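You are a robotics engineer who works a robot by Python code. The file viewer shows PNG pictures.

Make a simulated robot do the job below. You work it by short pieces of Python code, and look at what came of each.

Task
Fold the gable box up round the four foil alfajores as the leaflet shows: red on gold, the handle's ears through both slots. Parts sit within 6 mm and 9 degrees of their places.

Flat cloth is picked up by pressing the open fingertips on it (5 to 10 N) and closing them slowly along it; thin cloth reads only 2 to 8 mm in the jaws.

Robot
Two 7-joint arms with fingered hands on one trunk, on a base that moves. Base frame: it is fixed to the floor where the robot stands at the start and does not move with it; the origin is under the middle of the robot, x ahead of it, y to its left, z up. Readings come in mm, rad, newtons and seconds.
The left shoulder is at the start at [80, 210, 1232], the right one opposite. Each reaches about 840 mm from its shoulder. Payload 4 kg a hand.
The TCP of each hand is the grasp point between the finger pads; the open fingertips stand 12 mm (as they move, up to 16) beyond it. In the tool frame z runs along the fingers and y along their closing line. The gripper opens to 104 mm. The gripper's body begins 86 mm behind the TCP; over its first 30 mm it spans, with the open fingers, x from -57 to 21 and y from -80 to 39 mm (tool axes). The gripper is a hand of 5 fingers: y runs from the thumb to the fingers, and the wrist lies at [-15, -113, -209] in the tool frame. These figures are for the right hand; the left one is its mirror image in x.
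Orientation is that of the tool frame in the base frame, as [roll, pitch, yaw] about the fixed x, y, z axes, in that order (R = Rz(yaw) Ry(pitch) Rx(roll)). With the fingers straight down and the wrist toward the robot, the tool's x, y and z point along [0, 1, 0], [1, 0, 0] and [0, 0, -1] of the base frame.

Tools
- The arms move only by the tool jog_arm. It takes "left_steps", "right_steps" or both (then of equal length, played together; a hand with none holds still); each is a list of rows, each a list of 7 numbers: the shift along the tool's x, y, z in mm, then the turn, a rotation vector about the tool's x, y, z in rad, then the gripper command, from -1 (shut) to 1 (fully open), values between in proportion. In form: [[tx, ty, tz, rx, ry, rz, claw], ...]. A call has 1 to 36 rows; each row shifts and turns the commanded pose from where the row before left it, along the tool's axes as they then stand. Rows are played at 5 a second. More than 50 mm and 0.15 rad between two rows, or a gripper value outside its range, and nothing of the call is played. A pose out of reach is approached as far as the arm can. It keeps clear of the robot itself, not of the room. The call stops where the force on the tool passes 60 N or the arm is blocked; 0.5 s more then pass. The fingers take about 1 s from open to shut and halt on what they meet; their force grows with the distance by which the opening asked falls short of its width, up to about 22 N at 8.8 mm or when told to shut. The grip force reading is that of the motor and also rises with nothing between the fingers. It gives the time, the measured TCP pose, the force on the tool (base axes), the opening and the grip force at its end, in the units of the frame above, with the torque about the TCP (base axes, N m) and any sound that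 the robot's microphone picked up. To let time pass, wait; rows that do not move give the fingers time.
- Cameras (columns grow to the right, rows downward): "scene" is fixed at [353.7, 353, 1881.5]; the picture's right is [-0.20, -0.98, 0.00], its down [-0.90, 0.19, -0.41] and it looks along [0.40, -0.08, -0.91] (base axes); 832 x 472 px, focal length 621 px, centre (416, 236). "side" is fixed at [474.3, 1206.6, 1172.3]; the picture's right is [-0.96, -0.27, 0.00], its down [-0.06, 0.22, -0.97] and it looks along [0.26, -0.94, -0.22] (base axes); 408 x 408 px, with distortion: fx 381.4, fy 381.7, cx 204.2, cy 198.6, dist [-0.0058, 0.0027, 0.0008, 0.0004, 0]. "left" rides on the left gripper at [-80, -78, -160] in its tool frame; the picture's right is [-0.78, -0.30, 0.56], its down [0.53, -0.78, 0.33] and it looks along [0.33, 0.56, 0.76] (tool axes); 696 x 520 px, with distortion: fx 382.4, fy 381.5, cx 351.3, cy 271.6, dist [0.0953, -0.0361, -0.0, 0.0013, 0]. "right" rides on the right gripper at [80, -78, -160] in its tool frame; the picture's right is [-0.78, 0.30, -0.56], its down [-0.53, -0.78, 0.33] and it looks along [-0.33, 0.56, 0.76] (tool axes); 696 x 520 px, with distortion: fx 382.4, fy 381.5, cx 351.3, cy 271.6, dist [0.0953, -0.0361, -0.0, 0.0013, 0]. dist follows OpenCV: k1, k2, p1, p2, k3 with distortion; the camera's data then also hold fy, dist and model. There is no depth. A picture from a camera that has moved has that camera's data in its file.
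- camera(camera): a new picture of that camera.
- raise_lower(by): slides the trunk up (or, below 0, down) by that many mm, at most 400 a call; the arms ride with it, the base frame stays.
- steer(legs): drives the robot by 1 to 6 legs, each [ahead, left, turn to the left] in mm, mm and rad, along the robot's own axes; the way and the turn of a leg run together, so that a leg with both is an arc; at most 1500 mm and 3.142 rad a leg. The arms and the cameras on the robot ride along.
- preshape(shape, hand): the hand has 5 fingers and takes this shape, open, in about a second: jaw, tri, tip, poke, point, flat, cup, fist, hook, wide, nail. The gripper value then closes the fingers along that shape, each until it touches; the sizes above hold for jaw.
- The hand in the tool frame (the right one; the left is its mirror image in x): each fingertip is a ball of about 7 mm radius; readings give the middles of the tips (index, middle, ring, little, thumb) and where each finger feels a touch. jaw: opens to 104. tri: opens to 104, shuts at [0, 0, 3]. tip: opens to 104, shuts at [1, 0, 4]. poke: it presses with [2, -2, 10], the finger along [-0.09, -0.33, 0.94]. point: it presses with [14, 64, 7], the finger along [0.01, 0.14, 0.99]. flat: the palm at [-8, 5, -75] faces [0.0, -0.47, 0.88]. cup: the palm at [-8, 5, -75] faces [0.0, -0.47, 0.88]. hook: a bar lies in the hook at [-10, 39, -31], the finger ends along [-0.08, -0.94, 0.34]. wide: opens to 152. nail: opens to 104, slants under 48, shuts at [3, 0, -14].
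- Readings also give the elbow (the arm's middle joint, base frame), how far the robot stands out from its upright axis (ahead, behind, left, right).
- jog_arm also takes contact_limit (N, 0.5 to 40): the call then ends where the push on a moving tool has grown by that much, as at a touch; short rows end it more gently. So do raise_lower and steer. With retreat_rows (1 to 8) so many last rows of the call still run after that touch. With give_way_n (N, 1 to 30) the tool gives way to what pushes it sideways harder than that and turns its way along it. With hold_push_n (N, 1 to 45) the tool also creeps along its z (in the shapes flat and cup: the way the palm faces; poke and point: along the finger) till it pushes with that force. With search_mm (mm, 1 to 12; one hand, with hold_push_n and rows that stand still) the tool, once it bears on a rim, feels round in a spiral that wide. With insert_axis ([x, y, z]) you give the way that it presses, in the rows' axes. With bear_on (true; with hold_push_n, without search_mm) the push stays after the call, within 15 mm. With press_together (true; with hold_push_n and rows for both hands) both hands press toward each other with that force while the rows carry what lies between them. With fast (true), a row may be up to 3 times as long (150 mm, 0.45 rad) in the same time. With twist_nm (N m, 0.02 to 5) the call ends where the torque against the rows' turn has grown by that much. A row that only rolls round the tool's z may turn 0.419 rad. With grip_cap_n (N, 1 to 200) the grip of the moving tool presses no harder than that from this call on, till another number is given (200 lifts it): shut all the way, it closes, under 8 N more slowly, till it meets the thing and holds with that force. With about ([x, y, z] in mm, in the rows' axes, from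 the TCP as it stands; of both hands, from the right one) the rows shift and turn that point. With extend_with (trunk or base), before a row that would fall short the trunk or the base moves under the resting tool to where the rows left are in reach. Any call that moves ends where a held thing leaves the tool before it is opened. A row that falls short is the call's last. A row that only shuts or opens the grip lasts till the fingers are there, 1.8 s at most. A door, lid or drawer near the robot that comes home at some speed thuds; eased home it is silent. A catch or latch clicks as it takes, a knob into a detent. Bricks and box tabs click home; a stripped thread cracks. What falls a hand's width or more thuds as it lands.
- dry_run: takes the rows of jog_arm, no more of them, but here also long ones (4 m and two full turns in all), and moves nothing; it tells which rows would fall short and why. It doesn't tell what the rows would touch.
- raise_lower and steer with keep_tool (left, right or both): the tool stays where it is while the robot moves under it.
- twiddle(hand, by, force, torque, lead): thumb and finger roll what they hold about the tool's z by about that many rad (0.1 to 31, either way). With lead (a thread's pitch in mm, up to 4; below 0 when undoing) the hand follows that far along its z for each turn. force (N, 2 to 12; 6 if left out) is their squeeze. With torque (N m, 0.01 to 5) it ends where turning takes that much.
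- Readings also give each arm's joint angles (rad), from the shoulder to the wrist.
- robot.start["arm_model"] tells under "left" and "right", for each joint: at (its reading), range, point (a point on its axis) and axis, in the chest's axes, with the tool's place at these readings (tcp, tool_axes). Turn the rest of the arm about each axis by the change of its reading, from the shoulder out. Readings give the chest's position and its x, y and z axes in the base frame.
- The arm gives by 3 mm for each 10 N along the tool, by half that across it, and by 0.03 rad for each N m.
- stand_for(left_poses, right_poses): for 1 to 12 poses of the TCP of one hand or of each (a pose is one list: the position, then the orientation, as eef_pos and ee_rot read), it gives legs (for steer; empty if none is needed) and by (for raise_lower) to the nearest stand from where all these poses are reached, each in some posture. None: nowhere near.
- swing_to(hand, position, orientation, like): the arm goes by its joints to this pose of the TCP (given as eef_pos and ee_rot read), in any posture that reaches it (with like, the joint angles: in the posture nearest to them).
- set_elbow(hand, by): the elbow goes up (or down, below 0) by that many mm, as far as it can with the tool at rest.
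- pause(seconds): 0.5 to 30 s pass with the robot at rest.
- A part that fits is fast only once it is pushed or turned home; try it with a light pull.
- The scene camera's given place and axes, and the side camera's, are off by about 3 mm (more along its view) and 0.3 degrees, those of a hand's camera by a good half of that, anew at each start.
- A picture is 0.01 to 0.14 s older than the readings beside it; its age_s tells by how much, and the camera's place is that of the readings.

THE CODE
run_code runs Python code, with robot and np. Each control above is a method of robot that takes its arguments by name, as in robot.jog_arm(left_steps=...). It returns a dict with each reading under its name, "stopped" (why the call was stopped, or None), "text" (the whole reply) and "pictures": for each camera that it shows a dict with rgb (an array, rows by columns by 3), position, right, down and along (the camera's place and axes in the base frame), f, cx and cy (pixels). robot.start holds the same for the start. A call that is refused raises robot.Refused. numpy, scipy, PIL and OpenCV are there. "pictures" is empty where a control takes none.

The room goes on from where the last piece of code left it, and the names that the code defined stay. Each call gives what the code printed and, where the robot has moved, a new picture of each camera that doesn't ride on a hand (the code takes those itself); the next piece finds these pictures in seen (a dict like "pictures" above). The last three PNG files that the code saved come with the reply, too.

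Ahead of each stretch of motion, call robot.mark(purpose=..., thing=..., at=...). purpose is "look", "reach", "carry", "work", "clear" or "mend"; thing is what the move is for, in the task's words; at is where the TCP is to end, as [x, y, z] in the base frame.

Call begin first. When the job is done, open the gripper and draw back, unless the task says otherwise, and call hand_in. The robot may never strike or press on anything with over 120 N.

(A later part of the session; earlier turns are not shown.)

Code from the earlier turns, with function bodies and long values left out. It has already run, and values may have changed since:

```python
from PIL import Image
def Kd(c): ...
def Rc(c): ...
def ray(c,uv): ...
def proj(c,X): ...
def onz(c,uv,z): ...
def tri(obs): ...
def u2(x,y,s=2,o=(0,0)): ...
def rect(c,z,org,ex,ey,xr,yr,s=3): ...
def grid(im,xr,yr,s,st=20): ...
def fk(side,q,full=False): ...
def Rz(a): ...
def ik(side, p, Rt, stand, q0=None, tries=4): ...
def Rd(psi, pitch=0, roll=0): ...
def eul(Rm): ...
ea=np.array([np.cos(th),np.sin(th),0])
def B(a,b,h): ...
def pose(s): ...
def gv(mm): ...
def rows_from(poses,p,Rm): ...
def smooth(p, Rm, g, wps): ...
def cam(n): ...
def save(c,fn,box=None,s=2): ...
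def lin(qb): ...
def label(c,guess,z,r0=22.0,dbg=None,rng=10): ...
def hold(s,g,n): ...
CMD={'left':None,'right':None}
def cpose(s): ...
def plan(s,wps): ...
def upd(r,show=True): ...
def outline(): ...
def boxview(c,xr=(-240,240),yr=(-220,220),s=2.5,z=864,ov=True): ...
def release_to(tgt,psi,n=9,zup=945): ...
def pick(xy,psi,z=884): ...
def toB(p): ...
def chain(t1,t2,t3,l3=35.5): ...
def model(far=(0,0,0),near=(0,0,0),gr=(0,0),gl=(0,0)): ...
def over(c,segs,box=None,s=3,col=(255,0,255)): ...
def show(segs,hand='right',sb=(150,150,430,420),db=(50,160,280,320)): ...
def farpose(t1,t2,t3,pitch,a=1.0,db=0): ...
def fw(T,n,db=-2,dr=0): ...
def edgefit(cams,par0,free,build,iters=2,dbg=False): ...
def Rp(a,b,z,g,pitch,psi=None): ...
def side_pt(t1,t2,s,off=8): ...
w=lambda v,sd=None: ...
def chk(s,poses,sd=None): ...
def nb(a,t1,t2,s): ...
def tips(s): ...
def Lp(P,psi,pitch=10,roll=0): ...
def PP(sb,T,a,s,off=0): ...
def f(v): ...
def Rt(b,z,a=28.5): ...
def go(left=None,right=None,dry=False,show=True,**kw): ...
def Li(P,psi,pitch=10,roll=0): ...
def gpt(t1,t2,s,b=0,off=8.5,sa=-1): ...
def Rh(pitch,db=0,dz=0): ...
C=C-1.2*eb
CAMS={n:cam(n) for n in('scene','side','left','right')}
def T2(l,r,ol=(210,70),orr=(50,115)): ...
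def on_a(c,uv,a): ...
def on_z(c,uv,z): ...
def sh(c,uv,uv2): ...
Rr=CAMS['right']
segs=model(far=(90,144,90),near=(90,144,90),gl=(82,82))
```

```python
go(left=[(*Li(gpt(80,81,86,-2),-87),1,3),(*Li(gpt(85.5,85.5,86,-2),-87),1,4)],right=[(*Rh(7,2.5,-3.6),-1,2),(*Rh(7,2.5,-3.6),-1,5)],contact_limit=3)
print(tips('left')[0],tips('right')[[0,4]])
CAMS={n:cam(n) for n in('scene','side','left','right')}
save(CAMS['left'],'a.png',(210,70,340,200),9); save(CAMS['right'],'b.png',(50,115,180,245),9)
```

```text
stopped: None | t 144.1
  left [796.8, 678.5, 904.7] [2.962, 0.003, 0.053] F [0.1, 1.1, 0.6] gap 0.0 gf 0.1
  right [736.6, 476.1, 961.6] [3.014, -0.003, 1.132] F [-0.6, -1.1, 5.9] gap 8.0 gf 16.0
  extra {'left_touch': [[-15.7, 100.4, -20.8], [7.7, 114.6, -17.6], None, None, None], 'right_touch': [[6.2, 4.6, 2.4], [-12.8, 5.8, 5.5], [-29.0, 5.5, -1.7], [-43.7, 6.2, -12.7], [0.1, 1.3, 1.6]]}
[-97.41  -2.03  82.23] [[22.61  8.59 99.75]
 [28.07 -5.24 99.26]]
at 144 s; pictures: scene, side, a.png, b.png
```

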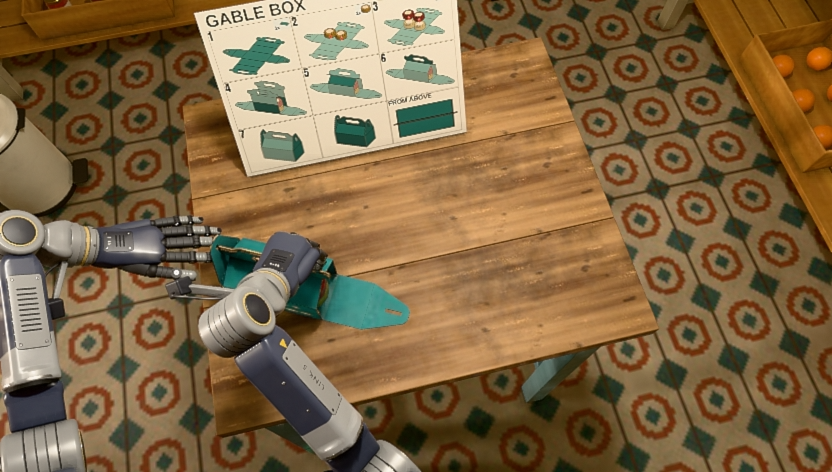

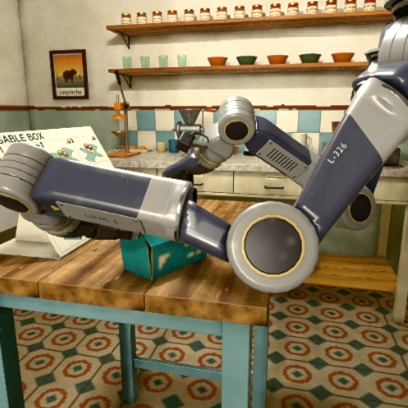

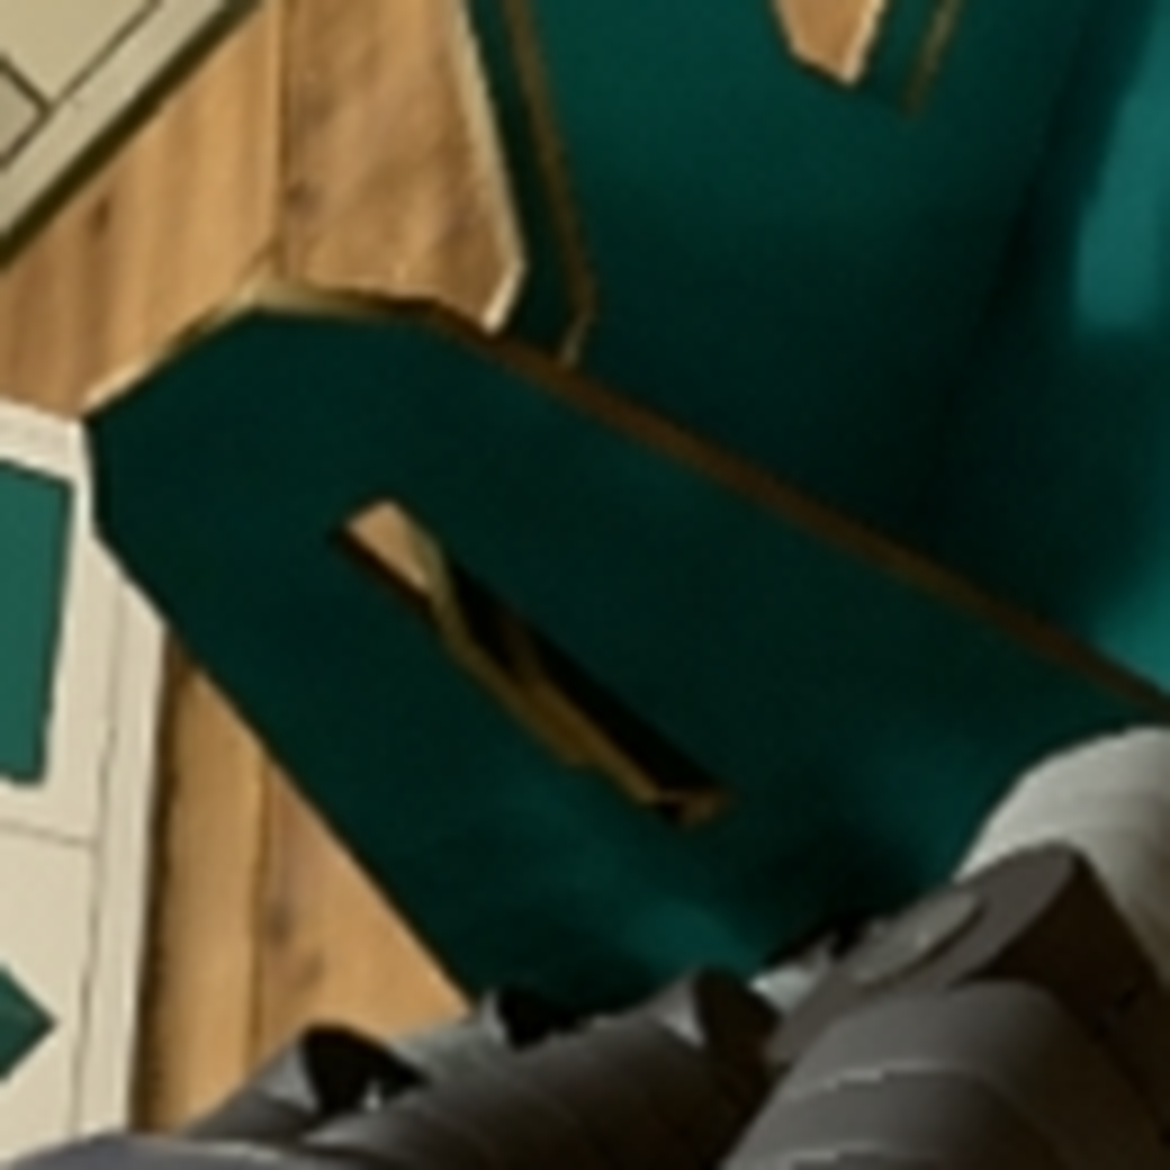

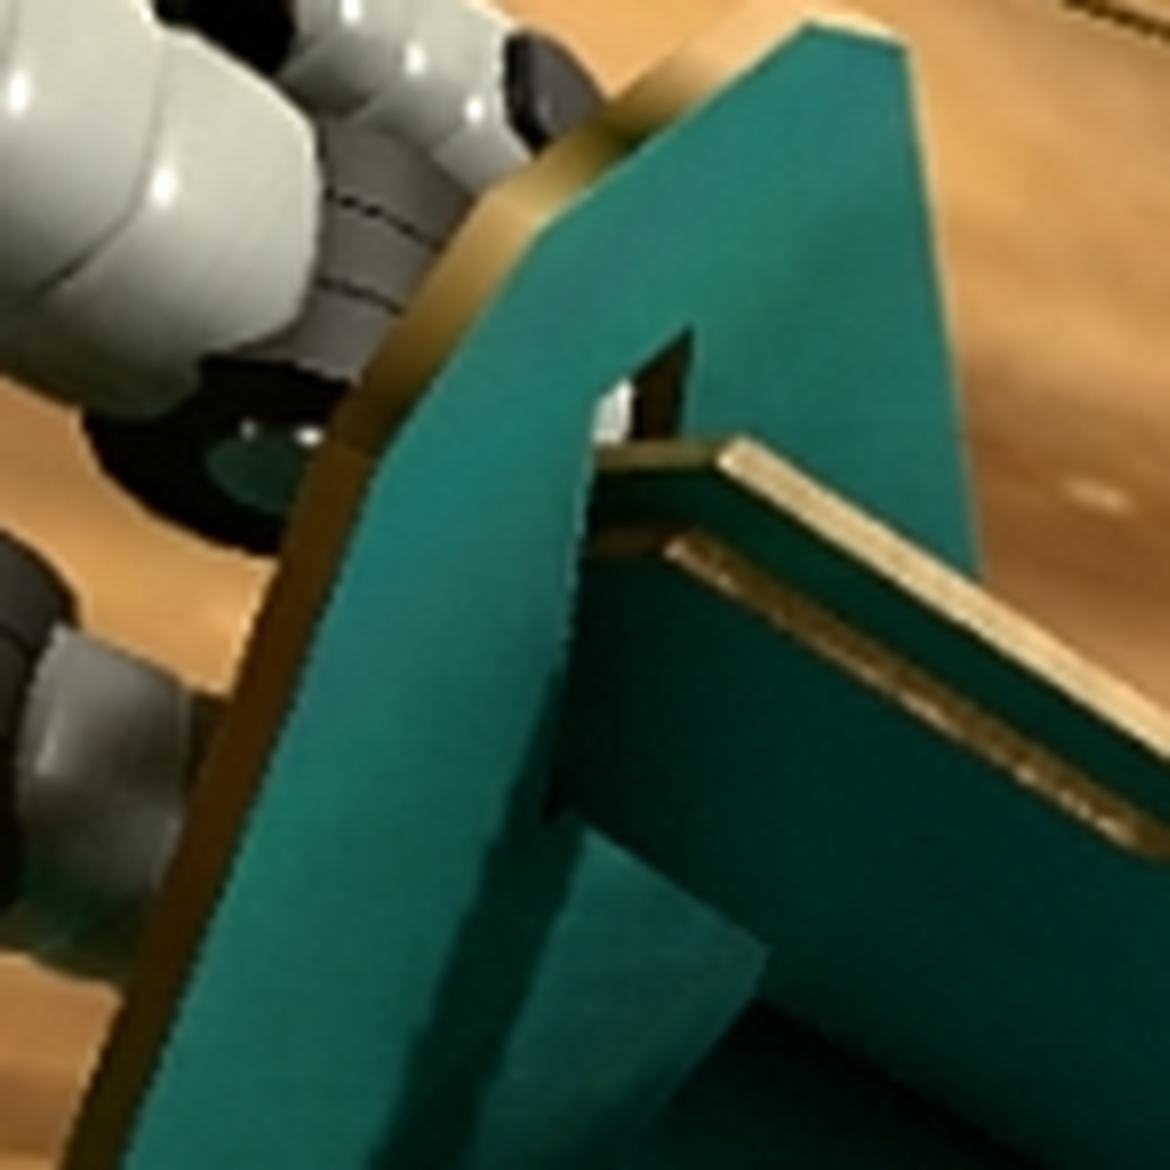

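```python
r=go(left=[(*Li(B(-85,-2,87),-87),1,8),(*Li(B(-85,-2,87),-87),1,2)],contact_limit=4)
print(r['text'][:400]); print([k for k in r if k not in robot.start]); print(tips('left')[:2],tips('right')[[0,4]])
CAMS={n:cam(n) for n in('scene','side','left','right')}
save(CAMS['left'],'a.png',(210,60,470,260),4.5); save(CAMS['right'],'b.png',(20,115,240,380),4.5)
```

```text
stopped: stopped in row 3 (left hand): the force on the tool changed by as much as was asked; the commanded pose now lies on the row's line, as far along as the tool got | t 145.1
  left [796.8, 678.3, 904.7] [2.966, 0.004, 0.055] F [0.9, 2.2, 0.3] gap 96.0 gf 0.0
  right [737.0, 474.0, 964.2] [3.013, 0.001, 1.13] F [-0.8, -1.9, 3.0] gap 7.9 gf 16.1
  extra {'left_touch': [[-14.6, 103.5, -22.7], None, None, None, None], 'right_touch': [[6.5, 5.1, 1.8], [-11.3, 5.1, 2.6], [-27.5, 4.3, -0.9], [-44.2, 4.4, -12.8], [0.6, 0.9, 2.6]], 'stopped in row 3 (left hand)': "the force on the tool changed by as much as was asked; the commanded pose now lies on the row's line, as far along as the tool got"}
clock: 145.1
left_eef_pos: [796.8, 678.3, 904.7]
left_ee_rot: [2.966, 0.004, 0.055]
left_force: [0.9, 2.2, 0.3]
left_torque: [0.08, 0.06, 0.11]
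left_finger_gap: 96.0
left_finger_force: 0.0
left_shape: flat
left_fingertips: [[-10.7, 96.3, -25.7], [10.4, 107.9, -20.1], [32.7, 96.9, -24.7], [54.8, 76.5, -37.2], [-39.7, 55.9, -46.4]]
left_touch: [[-14.6, 103.5, -22.7], -, -, -, -]
left_joint angles: [
['left_touch', 'right_touch', "left joints allow a turn about the tool's z of", 'stopped in row 3 (left hand)']
[[-95.64   0.43  86.37]
 [-94.83  24.88  82.8 ]] [[ 24.36   9.86 102.33]
 [ 30.79  -3.82 102.28]]
at 145 s; pictures: scene, side, a.png, b.png
```

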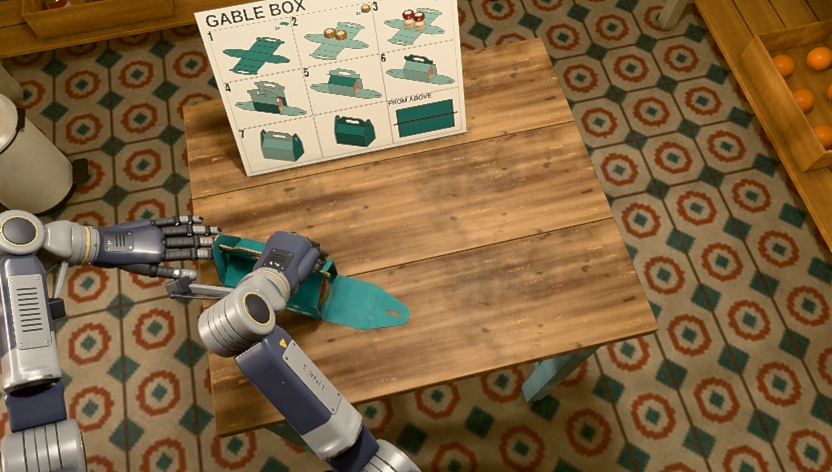

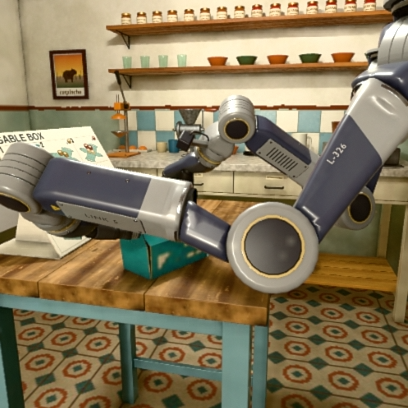

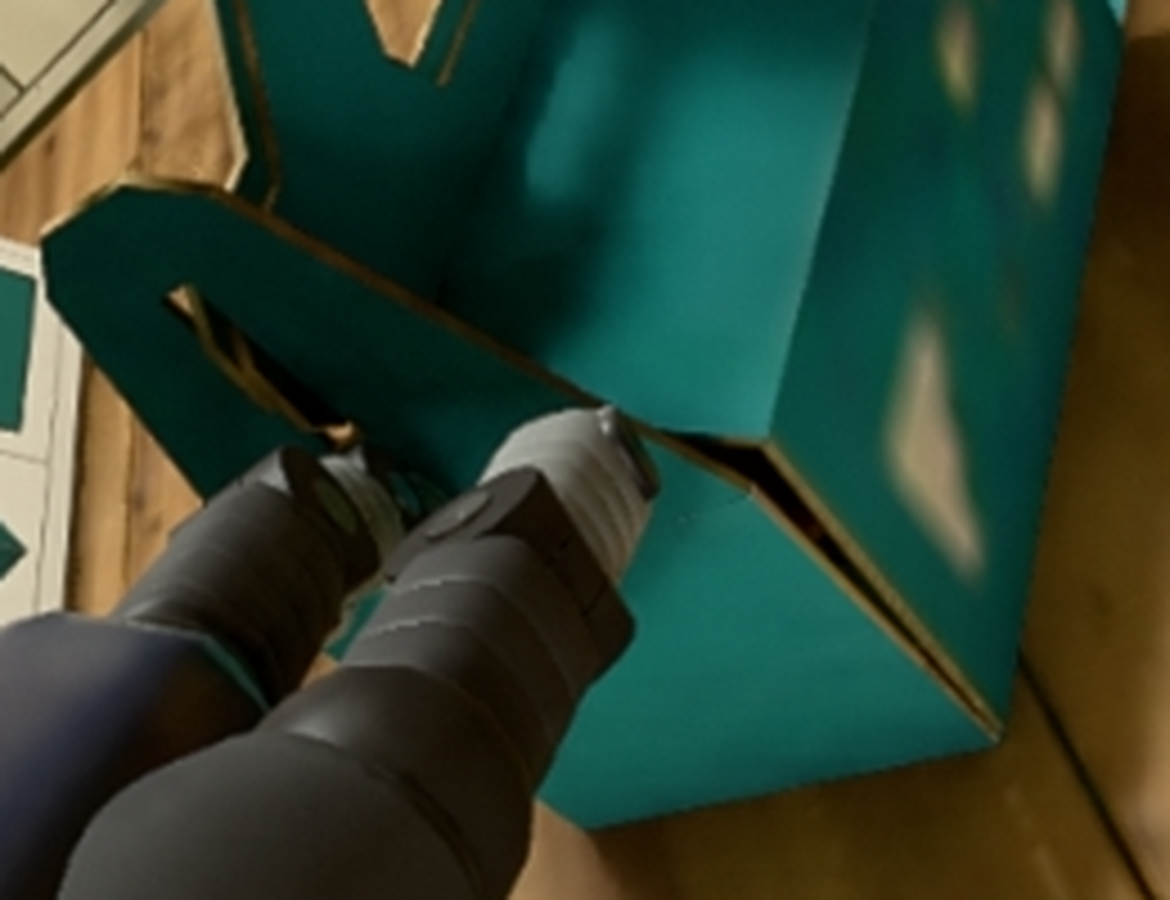

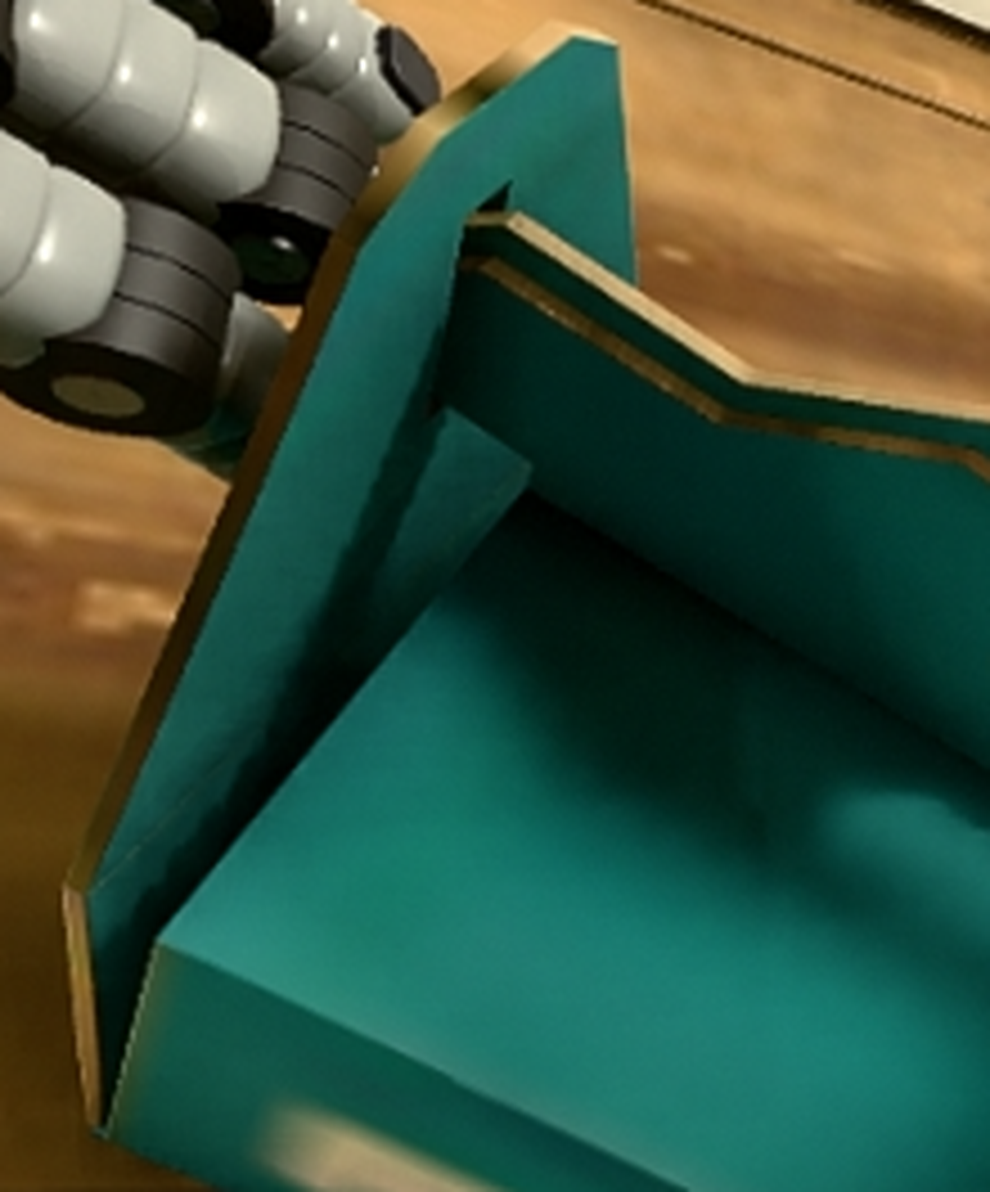

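```python
CMD['right']=None
save(CAMS['left'],'a.png',(210,70,340,200),9); save(CAMS['right'],'b.png',(70,115,200,245),9)
r=upd(robot.pause(seconds=1)); print(r['left_torque'],r['right_torque'])
```

```text
stopped: None | t 146.1
  left [796.5, 678.3, 906.7] [2.963, 0.003, 0.055] F [1.13, 1.91, -0.66] gap 0.0 gf 0.1
  right [736.8, 474.0, 964.3] [3.013, 0.001, 1.13] F [-0.76, -1.83, 4.03] gap 8.0 gf 16.2
  extra {'left_touch': [[-14.7, 105.2, -25.2], None, None, None, None], 'right_touch': [[6.1, 5.6, 2.3], [-12.0, 4.6, 2.4], [-27.3, 4.2, -1.1], [-43.3, 5.5, -12.9], [-0.5, 0.4, 2.2]]}
[-0.11, 0.07, 0.13] [-0.03, -0.01, 0.04]
at 146 s; pictures: scene, side, a.png, b.png
```

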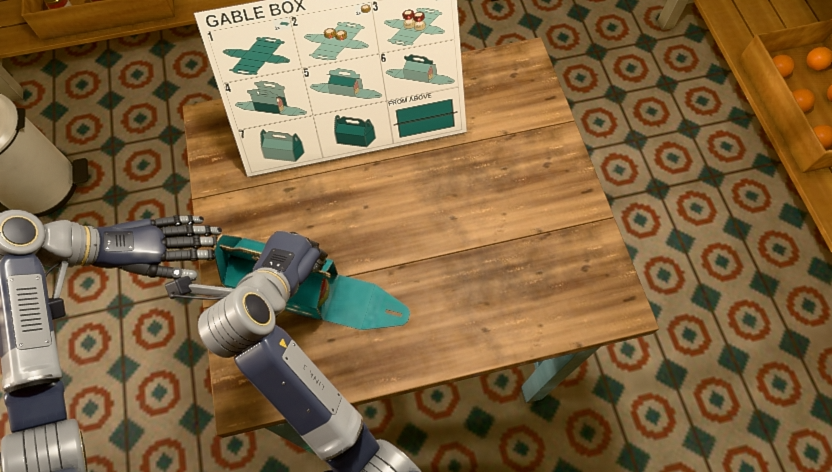

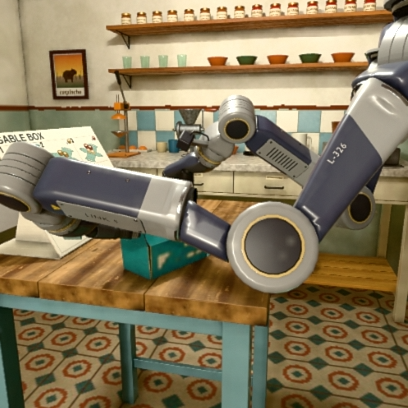

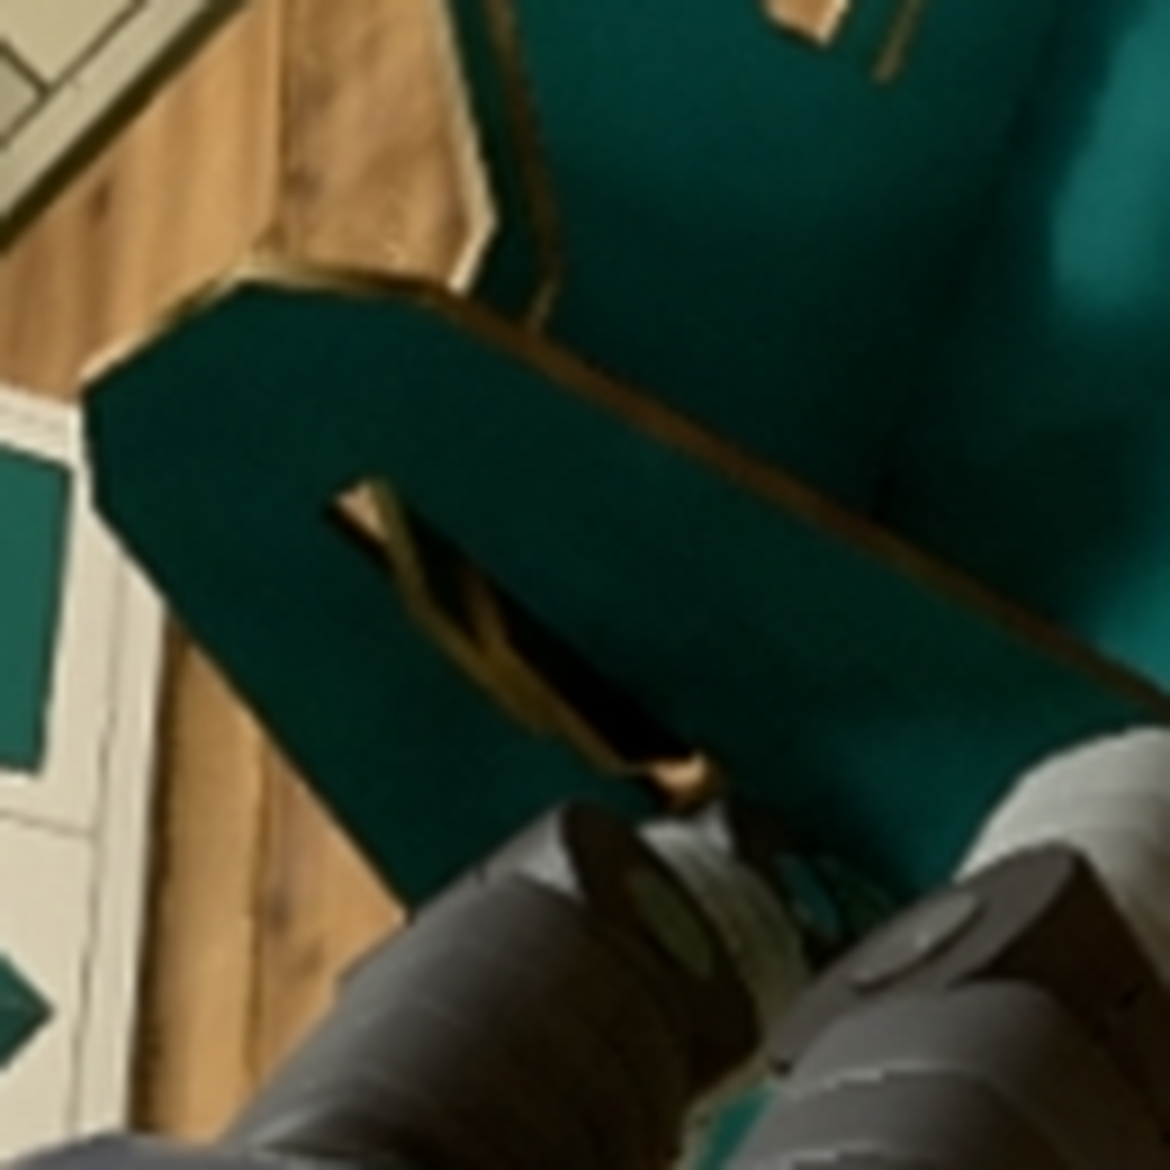

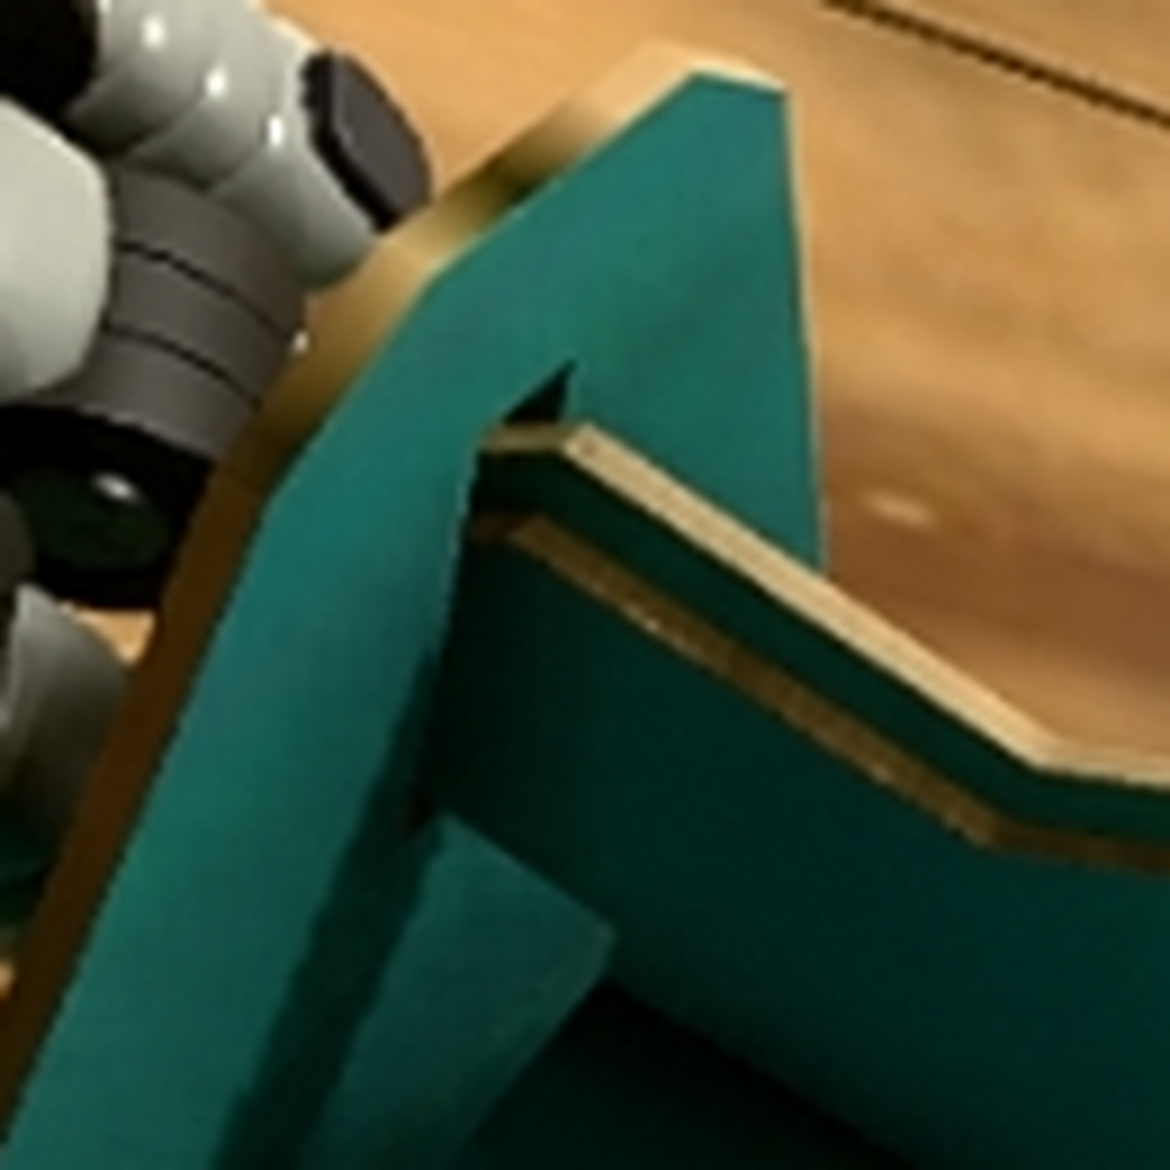

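```python
pr,Rr_=pose('right'); pl_,Rl_=pose('left')
r=go(left=[(pl_,Rl_,1,2),(pl_+4*ea,Rl_,1,4),(pl_+4*ea,Rl_,1,3)],right=[(pr+[0,0,-2.6],Rr_,-1,2),(pr+[0,0,-2.6],Rr_,-1,7)])
print([k for k in r if k not in robot.start]); print(tips('left')[:2],tips('right')[[0,4]])
CAMS={n:cam(n) for n in('scene','side','left','right')}
save(CAMS['left'],'a.png',(210,60,470,260),4.5); save(CAMS['right'],'b.png',(20,115,240,380),4.5)
```

```text
stopped: None | t 148.4
  left [795.3, 676.3, 906.6] [2.956, 0.001, 0.055] F [1.15, 3.63, 0.64] gap 0.0 gf 0.1
  right [736.8, 475.7, 962.2] [3.01, -0.001, 1.13] F [-0.87, -2.22, 7.43] gap 8.1 gf 15.7
  extra {'left_touch': [[-15.9, 102.1, -21.0], [7.2, 113.8, -19.3], None, None, None], 'right_touch': [[6.2, 4.5, 2.1], [-10.3, 5.8, 6.2], [-27.0, 4.0, -0.6], [-43.0, 4.9, -13.0], [0.1, 0.8, 1.5]]}
['left_mean force', 'left_touch', 'right_mean force', 'right_touch', "left joints allow a turn about the tool's z of", "right joints allow a turn about the tool's z of"]
[[-94.21  -2.25  85.29]
 [-94.38  24.41  83.77]] [[ 22.91   8.96 100.37]
 [ 28.94  -5.35  99.58]]
at 148 s; pictures: scene, side, a.png, b.png
```

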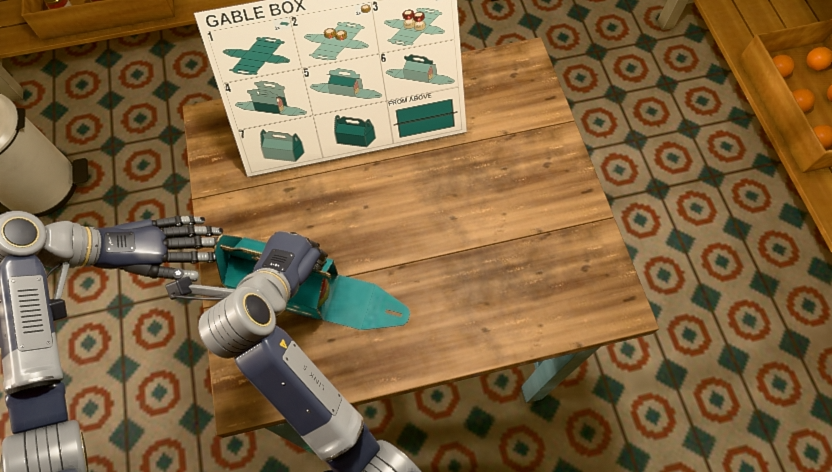

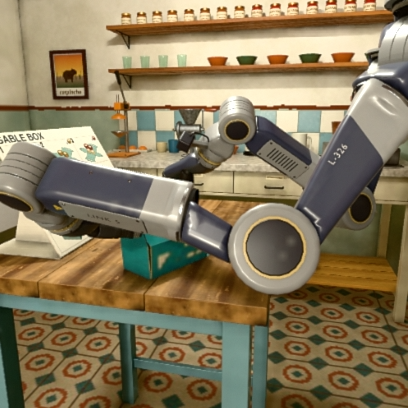

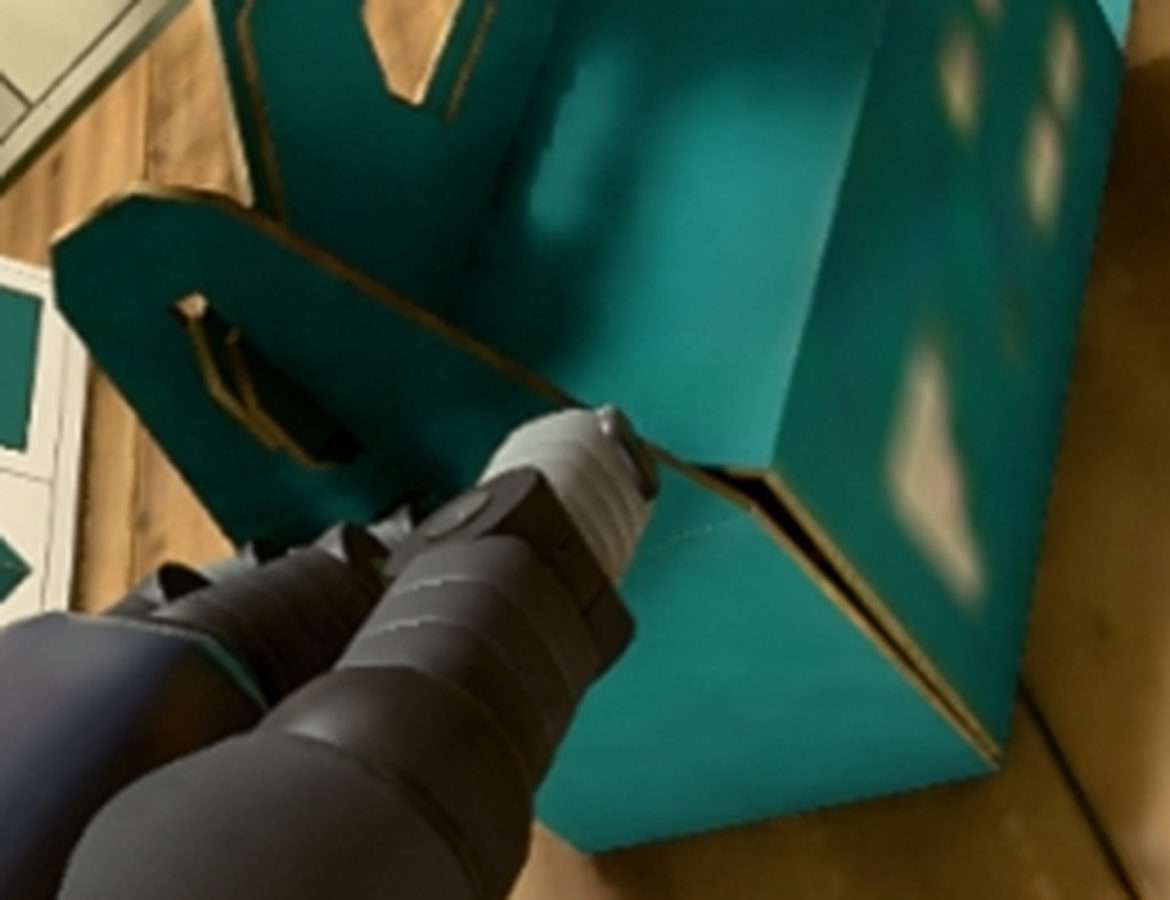

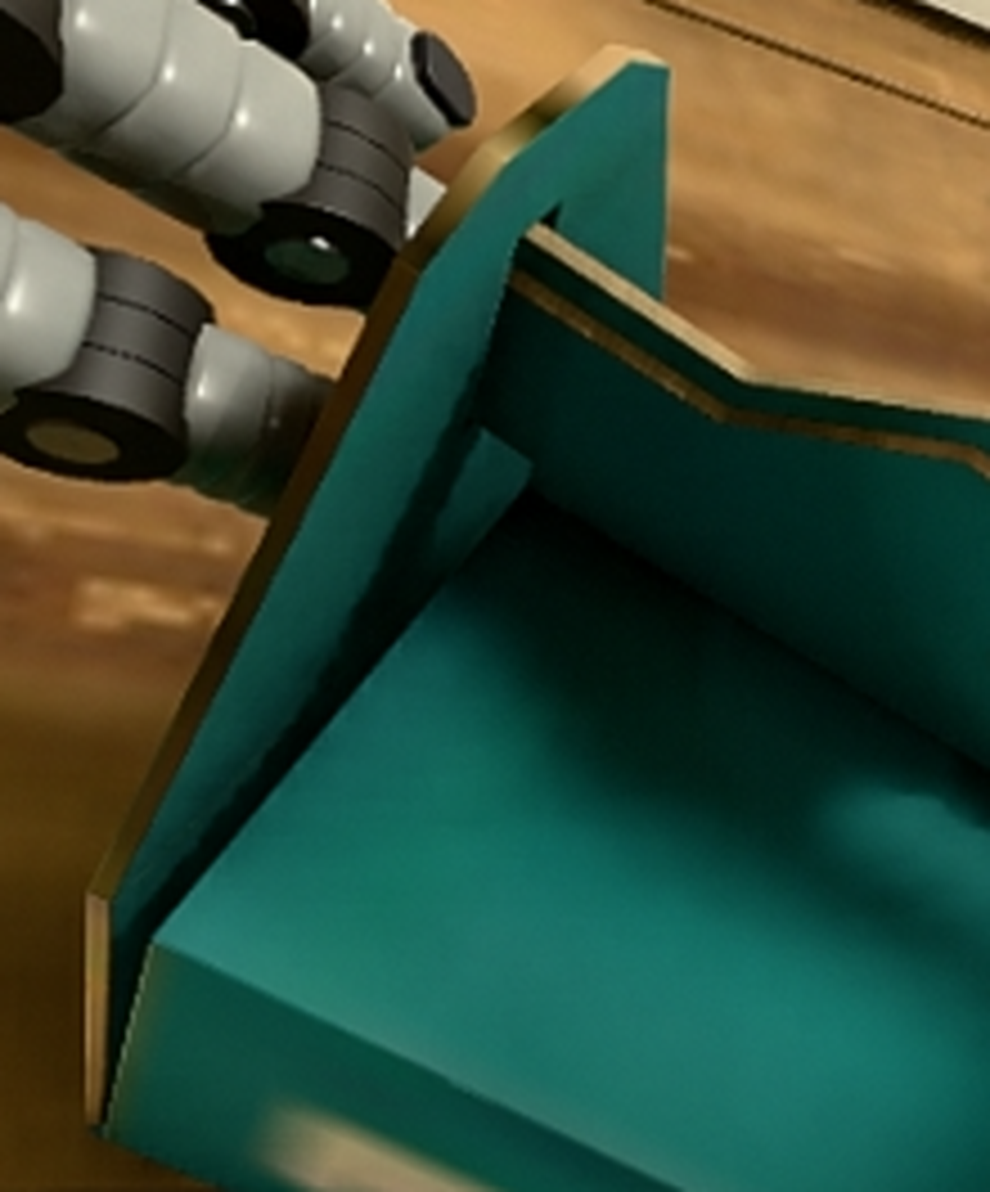

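```python
pl_,Rl_=cpose('left')
r=go(left=[(pl_+5*ea,Rl_,1,5),(pl_+5*ea,Rl_,1,3)])
print([k for k in r if k not in robot.start]); print(tips('left')[:2],tips('right')[[0,4]])
CAMS={n:cam(n) for n in('scene','side','left','right')}
save(CAMS['left'],'a.png',(210,60,470,260),4.5); save(CAMS['right'],'b.png',(20,115,240,380),4.5)
```

```text
stopped: None | t 150.3
  left [792.7, 672.8, 906.0] [2.956, 0.003, 0.059] F [2.54, 6.72, 0.6] gap 0.0 gf 0.2
  right [736.7, 475.5, 962.5] [3.01, -0.001, 1.13] F [-1.58, -3.07, 8.34] gap 8.1 gf 16.3
  extra {'left_touch': [[-15.3, 103.1, -21.4], None, None, None, None], 'right_touch': [[5.6, 4.9, 1.7], [-11.8, 5.4, 5.6], [-26.7, 4.1, -1.7], [-42.6, 4.6, -12.8], [-0.1, 0.8, 1.9]], 'heard': 'click, click'}
['left_mean force', 'left_touch', 'right_mean force', 'right_touch', "left joints allow a turn about the tool's z of", 'heard']
[[-89.86  -0.84  85.33]
 [-90.51  22.07  83.77]] [[ 23.13   8.95 100.67]
 [ 29.16  -5.35  99.88]]
at 150 s; pictures: scene, side, a.png, b.png
```

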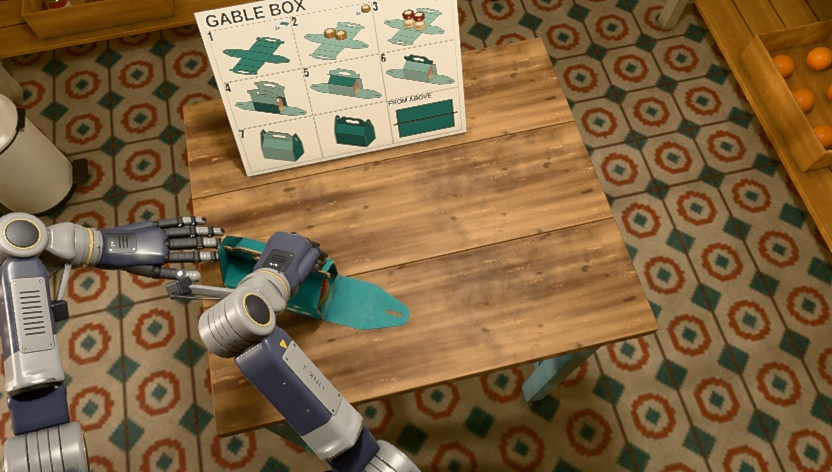

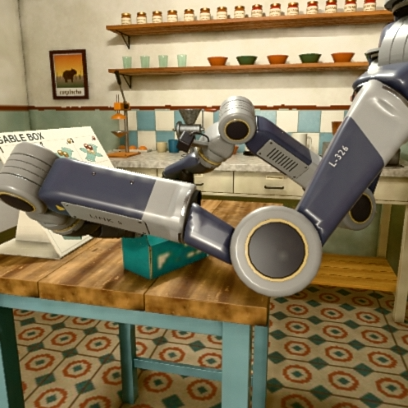

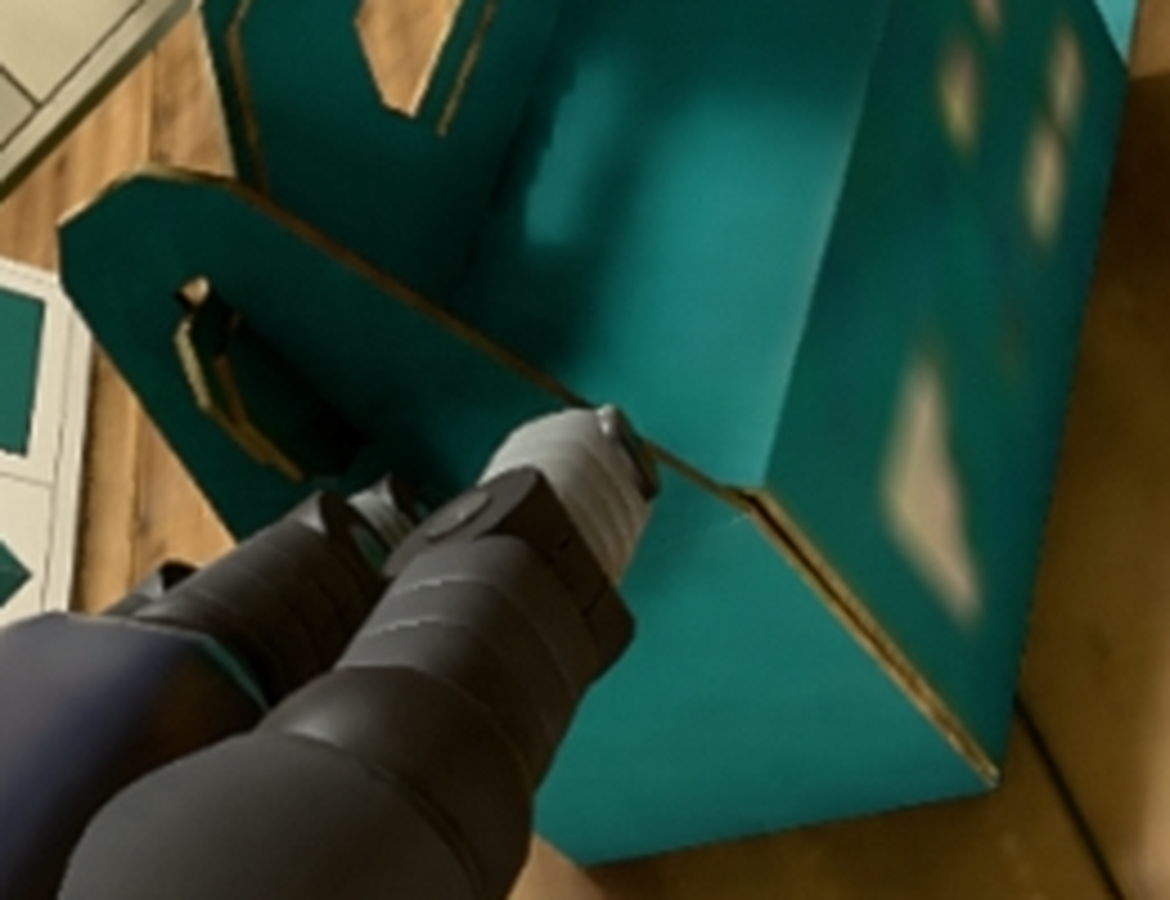

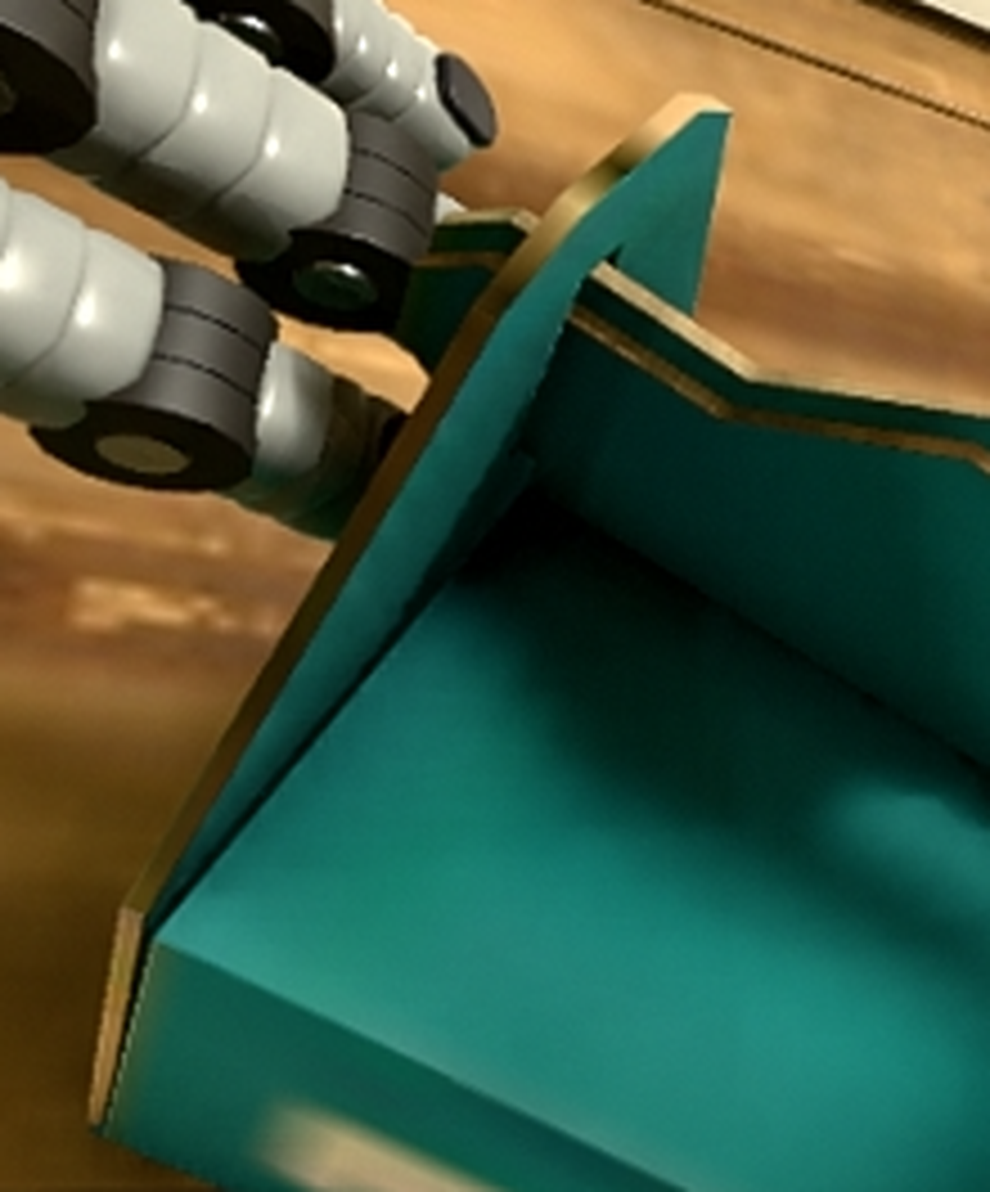

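```python
pl_,Rl_=cpose('left'); pr,Rr_=cpose('right')
robot.mark(purpose='clear',thing='handle',at=(pr+[0,0,8]).tolist())
r=go(left=[(pl_-6*ea,Rl_,1,3),(pl_-6*ea,Rl_,1,4)],right=[(pr+[0,0,3],Rr_,-1,3),(pr+[0,0,4],Rr_,gv(14),2),(pr+[0,0,14],Rr_,gv(36),2)])
print(tips('left')[:2],tips('right')[[0,4]])
CAMS={n:cam(n) for n in('scene','side','left','right')}
save(CAMS['left'],'a.png',(210,0,470,260),4.5); save(CAMS['right'],'b.png',(20,115,480,500),2.7); save(CAMS['scene'],'c.png',(190,215,420,340),5.5)
```

```text
stopped: None | t 152.6
  left [796.0, 675.4, 905.7] [2.963, 0.002, 0.051] F [1.1, -0.2, 0.6] gap 0.0 gf 0.1
  right [735.8, 474.2, 973.0] [3.015, -0.001, 1.128] F [0.5, 0.6, -0.7] gap 34.9 gf 0.1
[[-92.64  -1.01  87.18]
 [-93.57  23.36  82.78]] [[ 25.1   23.52 111.9 ]
 [ 30.32 -26.27 106.37]]
at 153 s; pictures: scene, side, a.png, b.png, c.png
```

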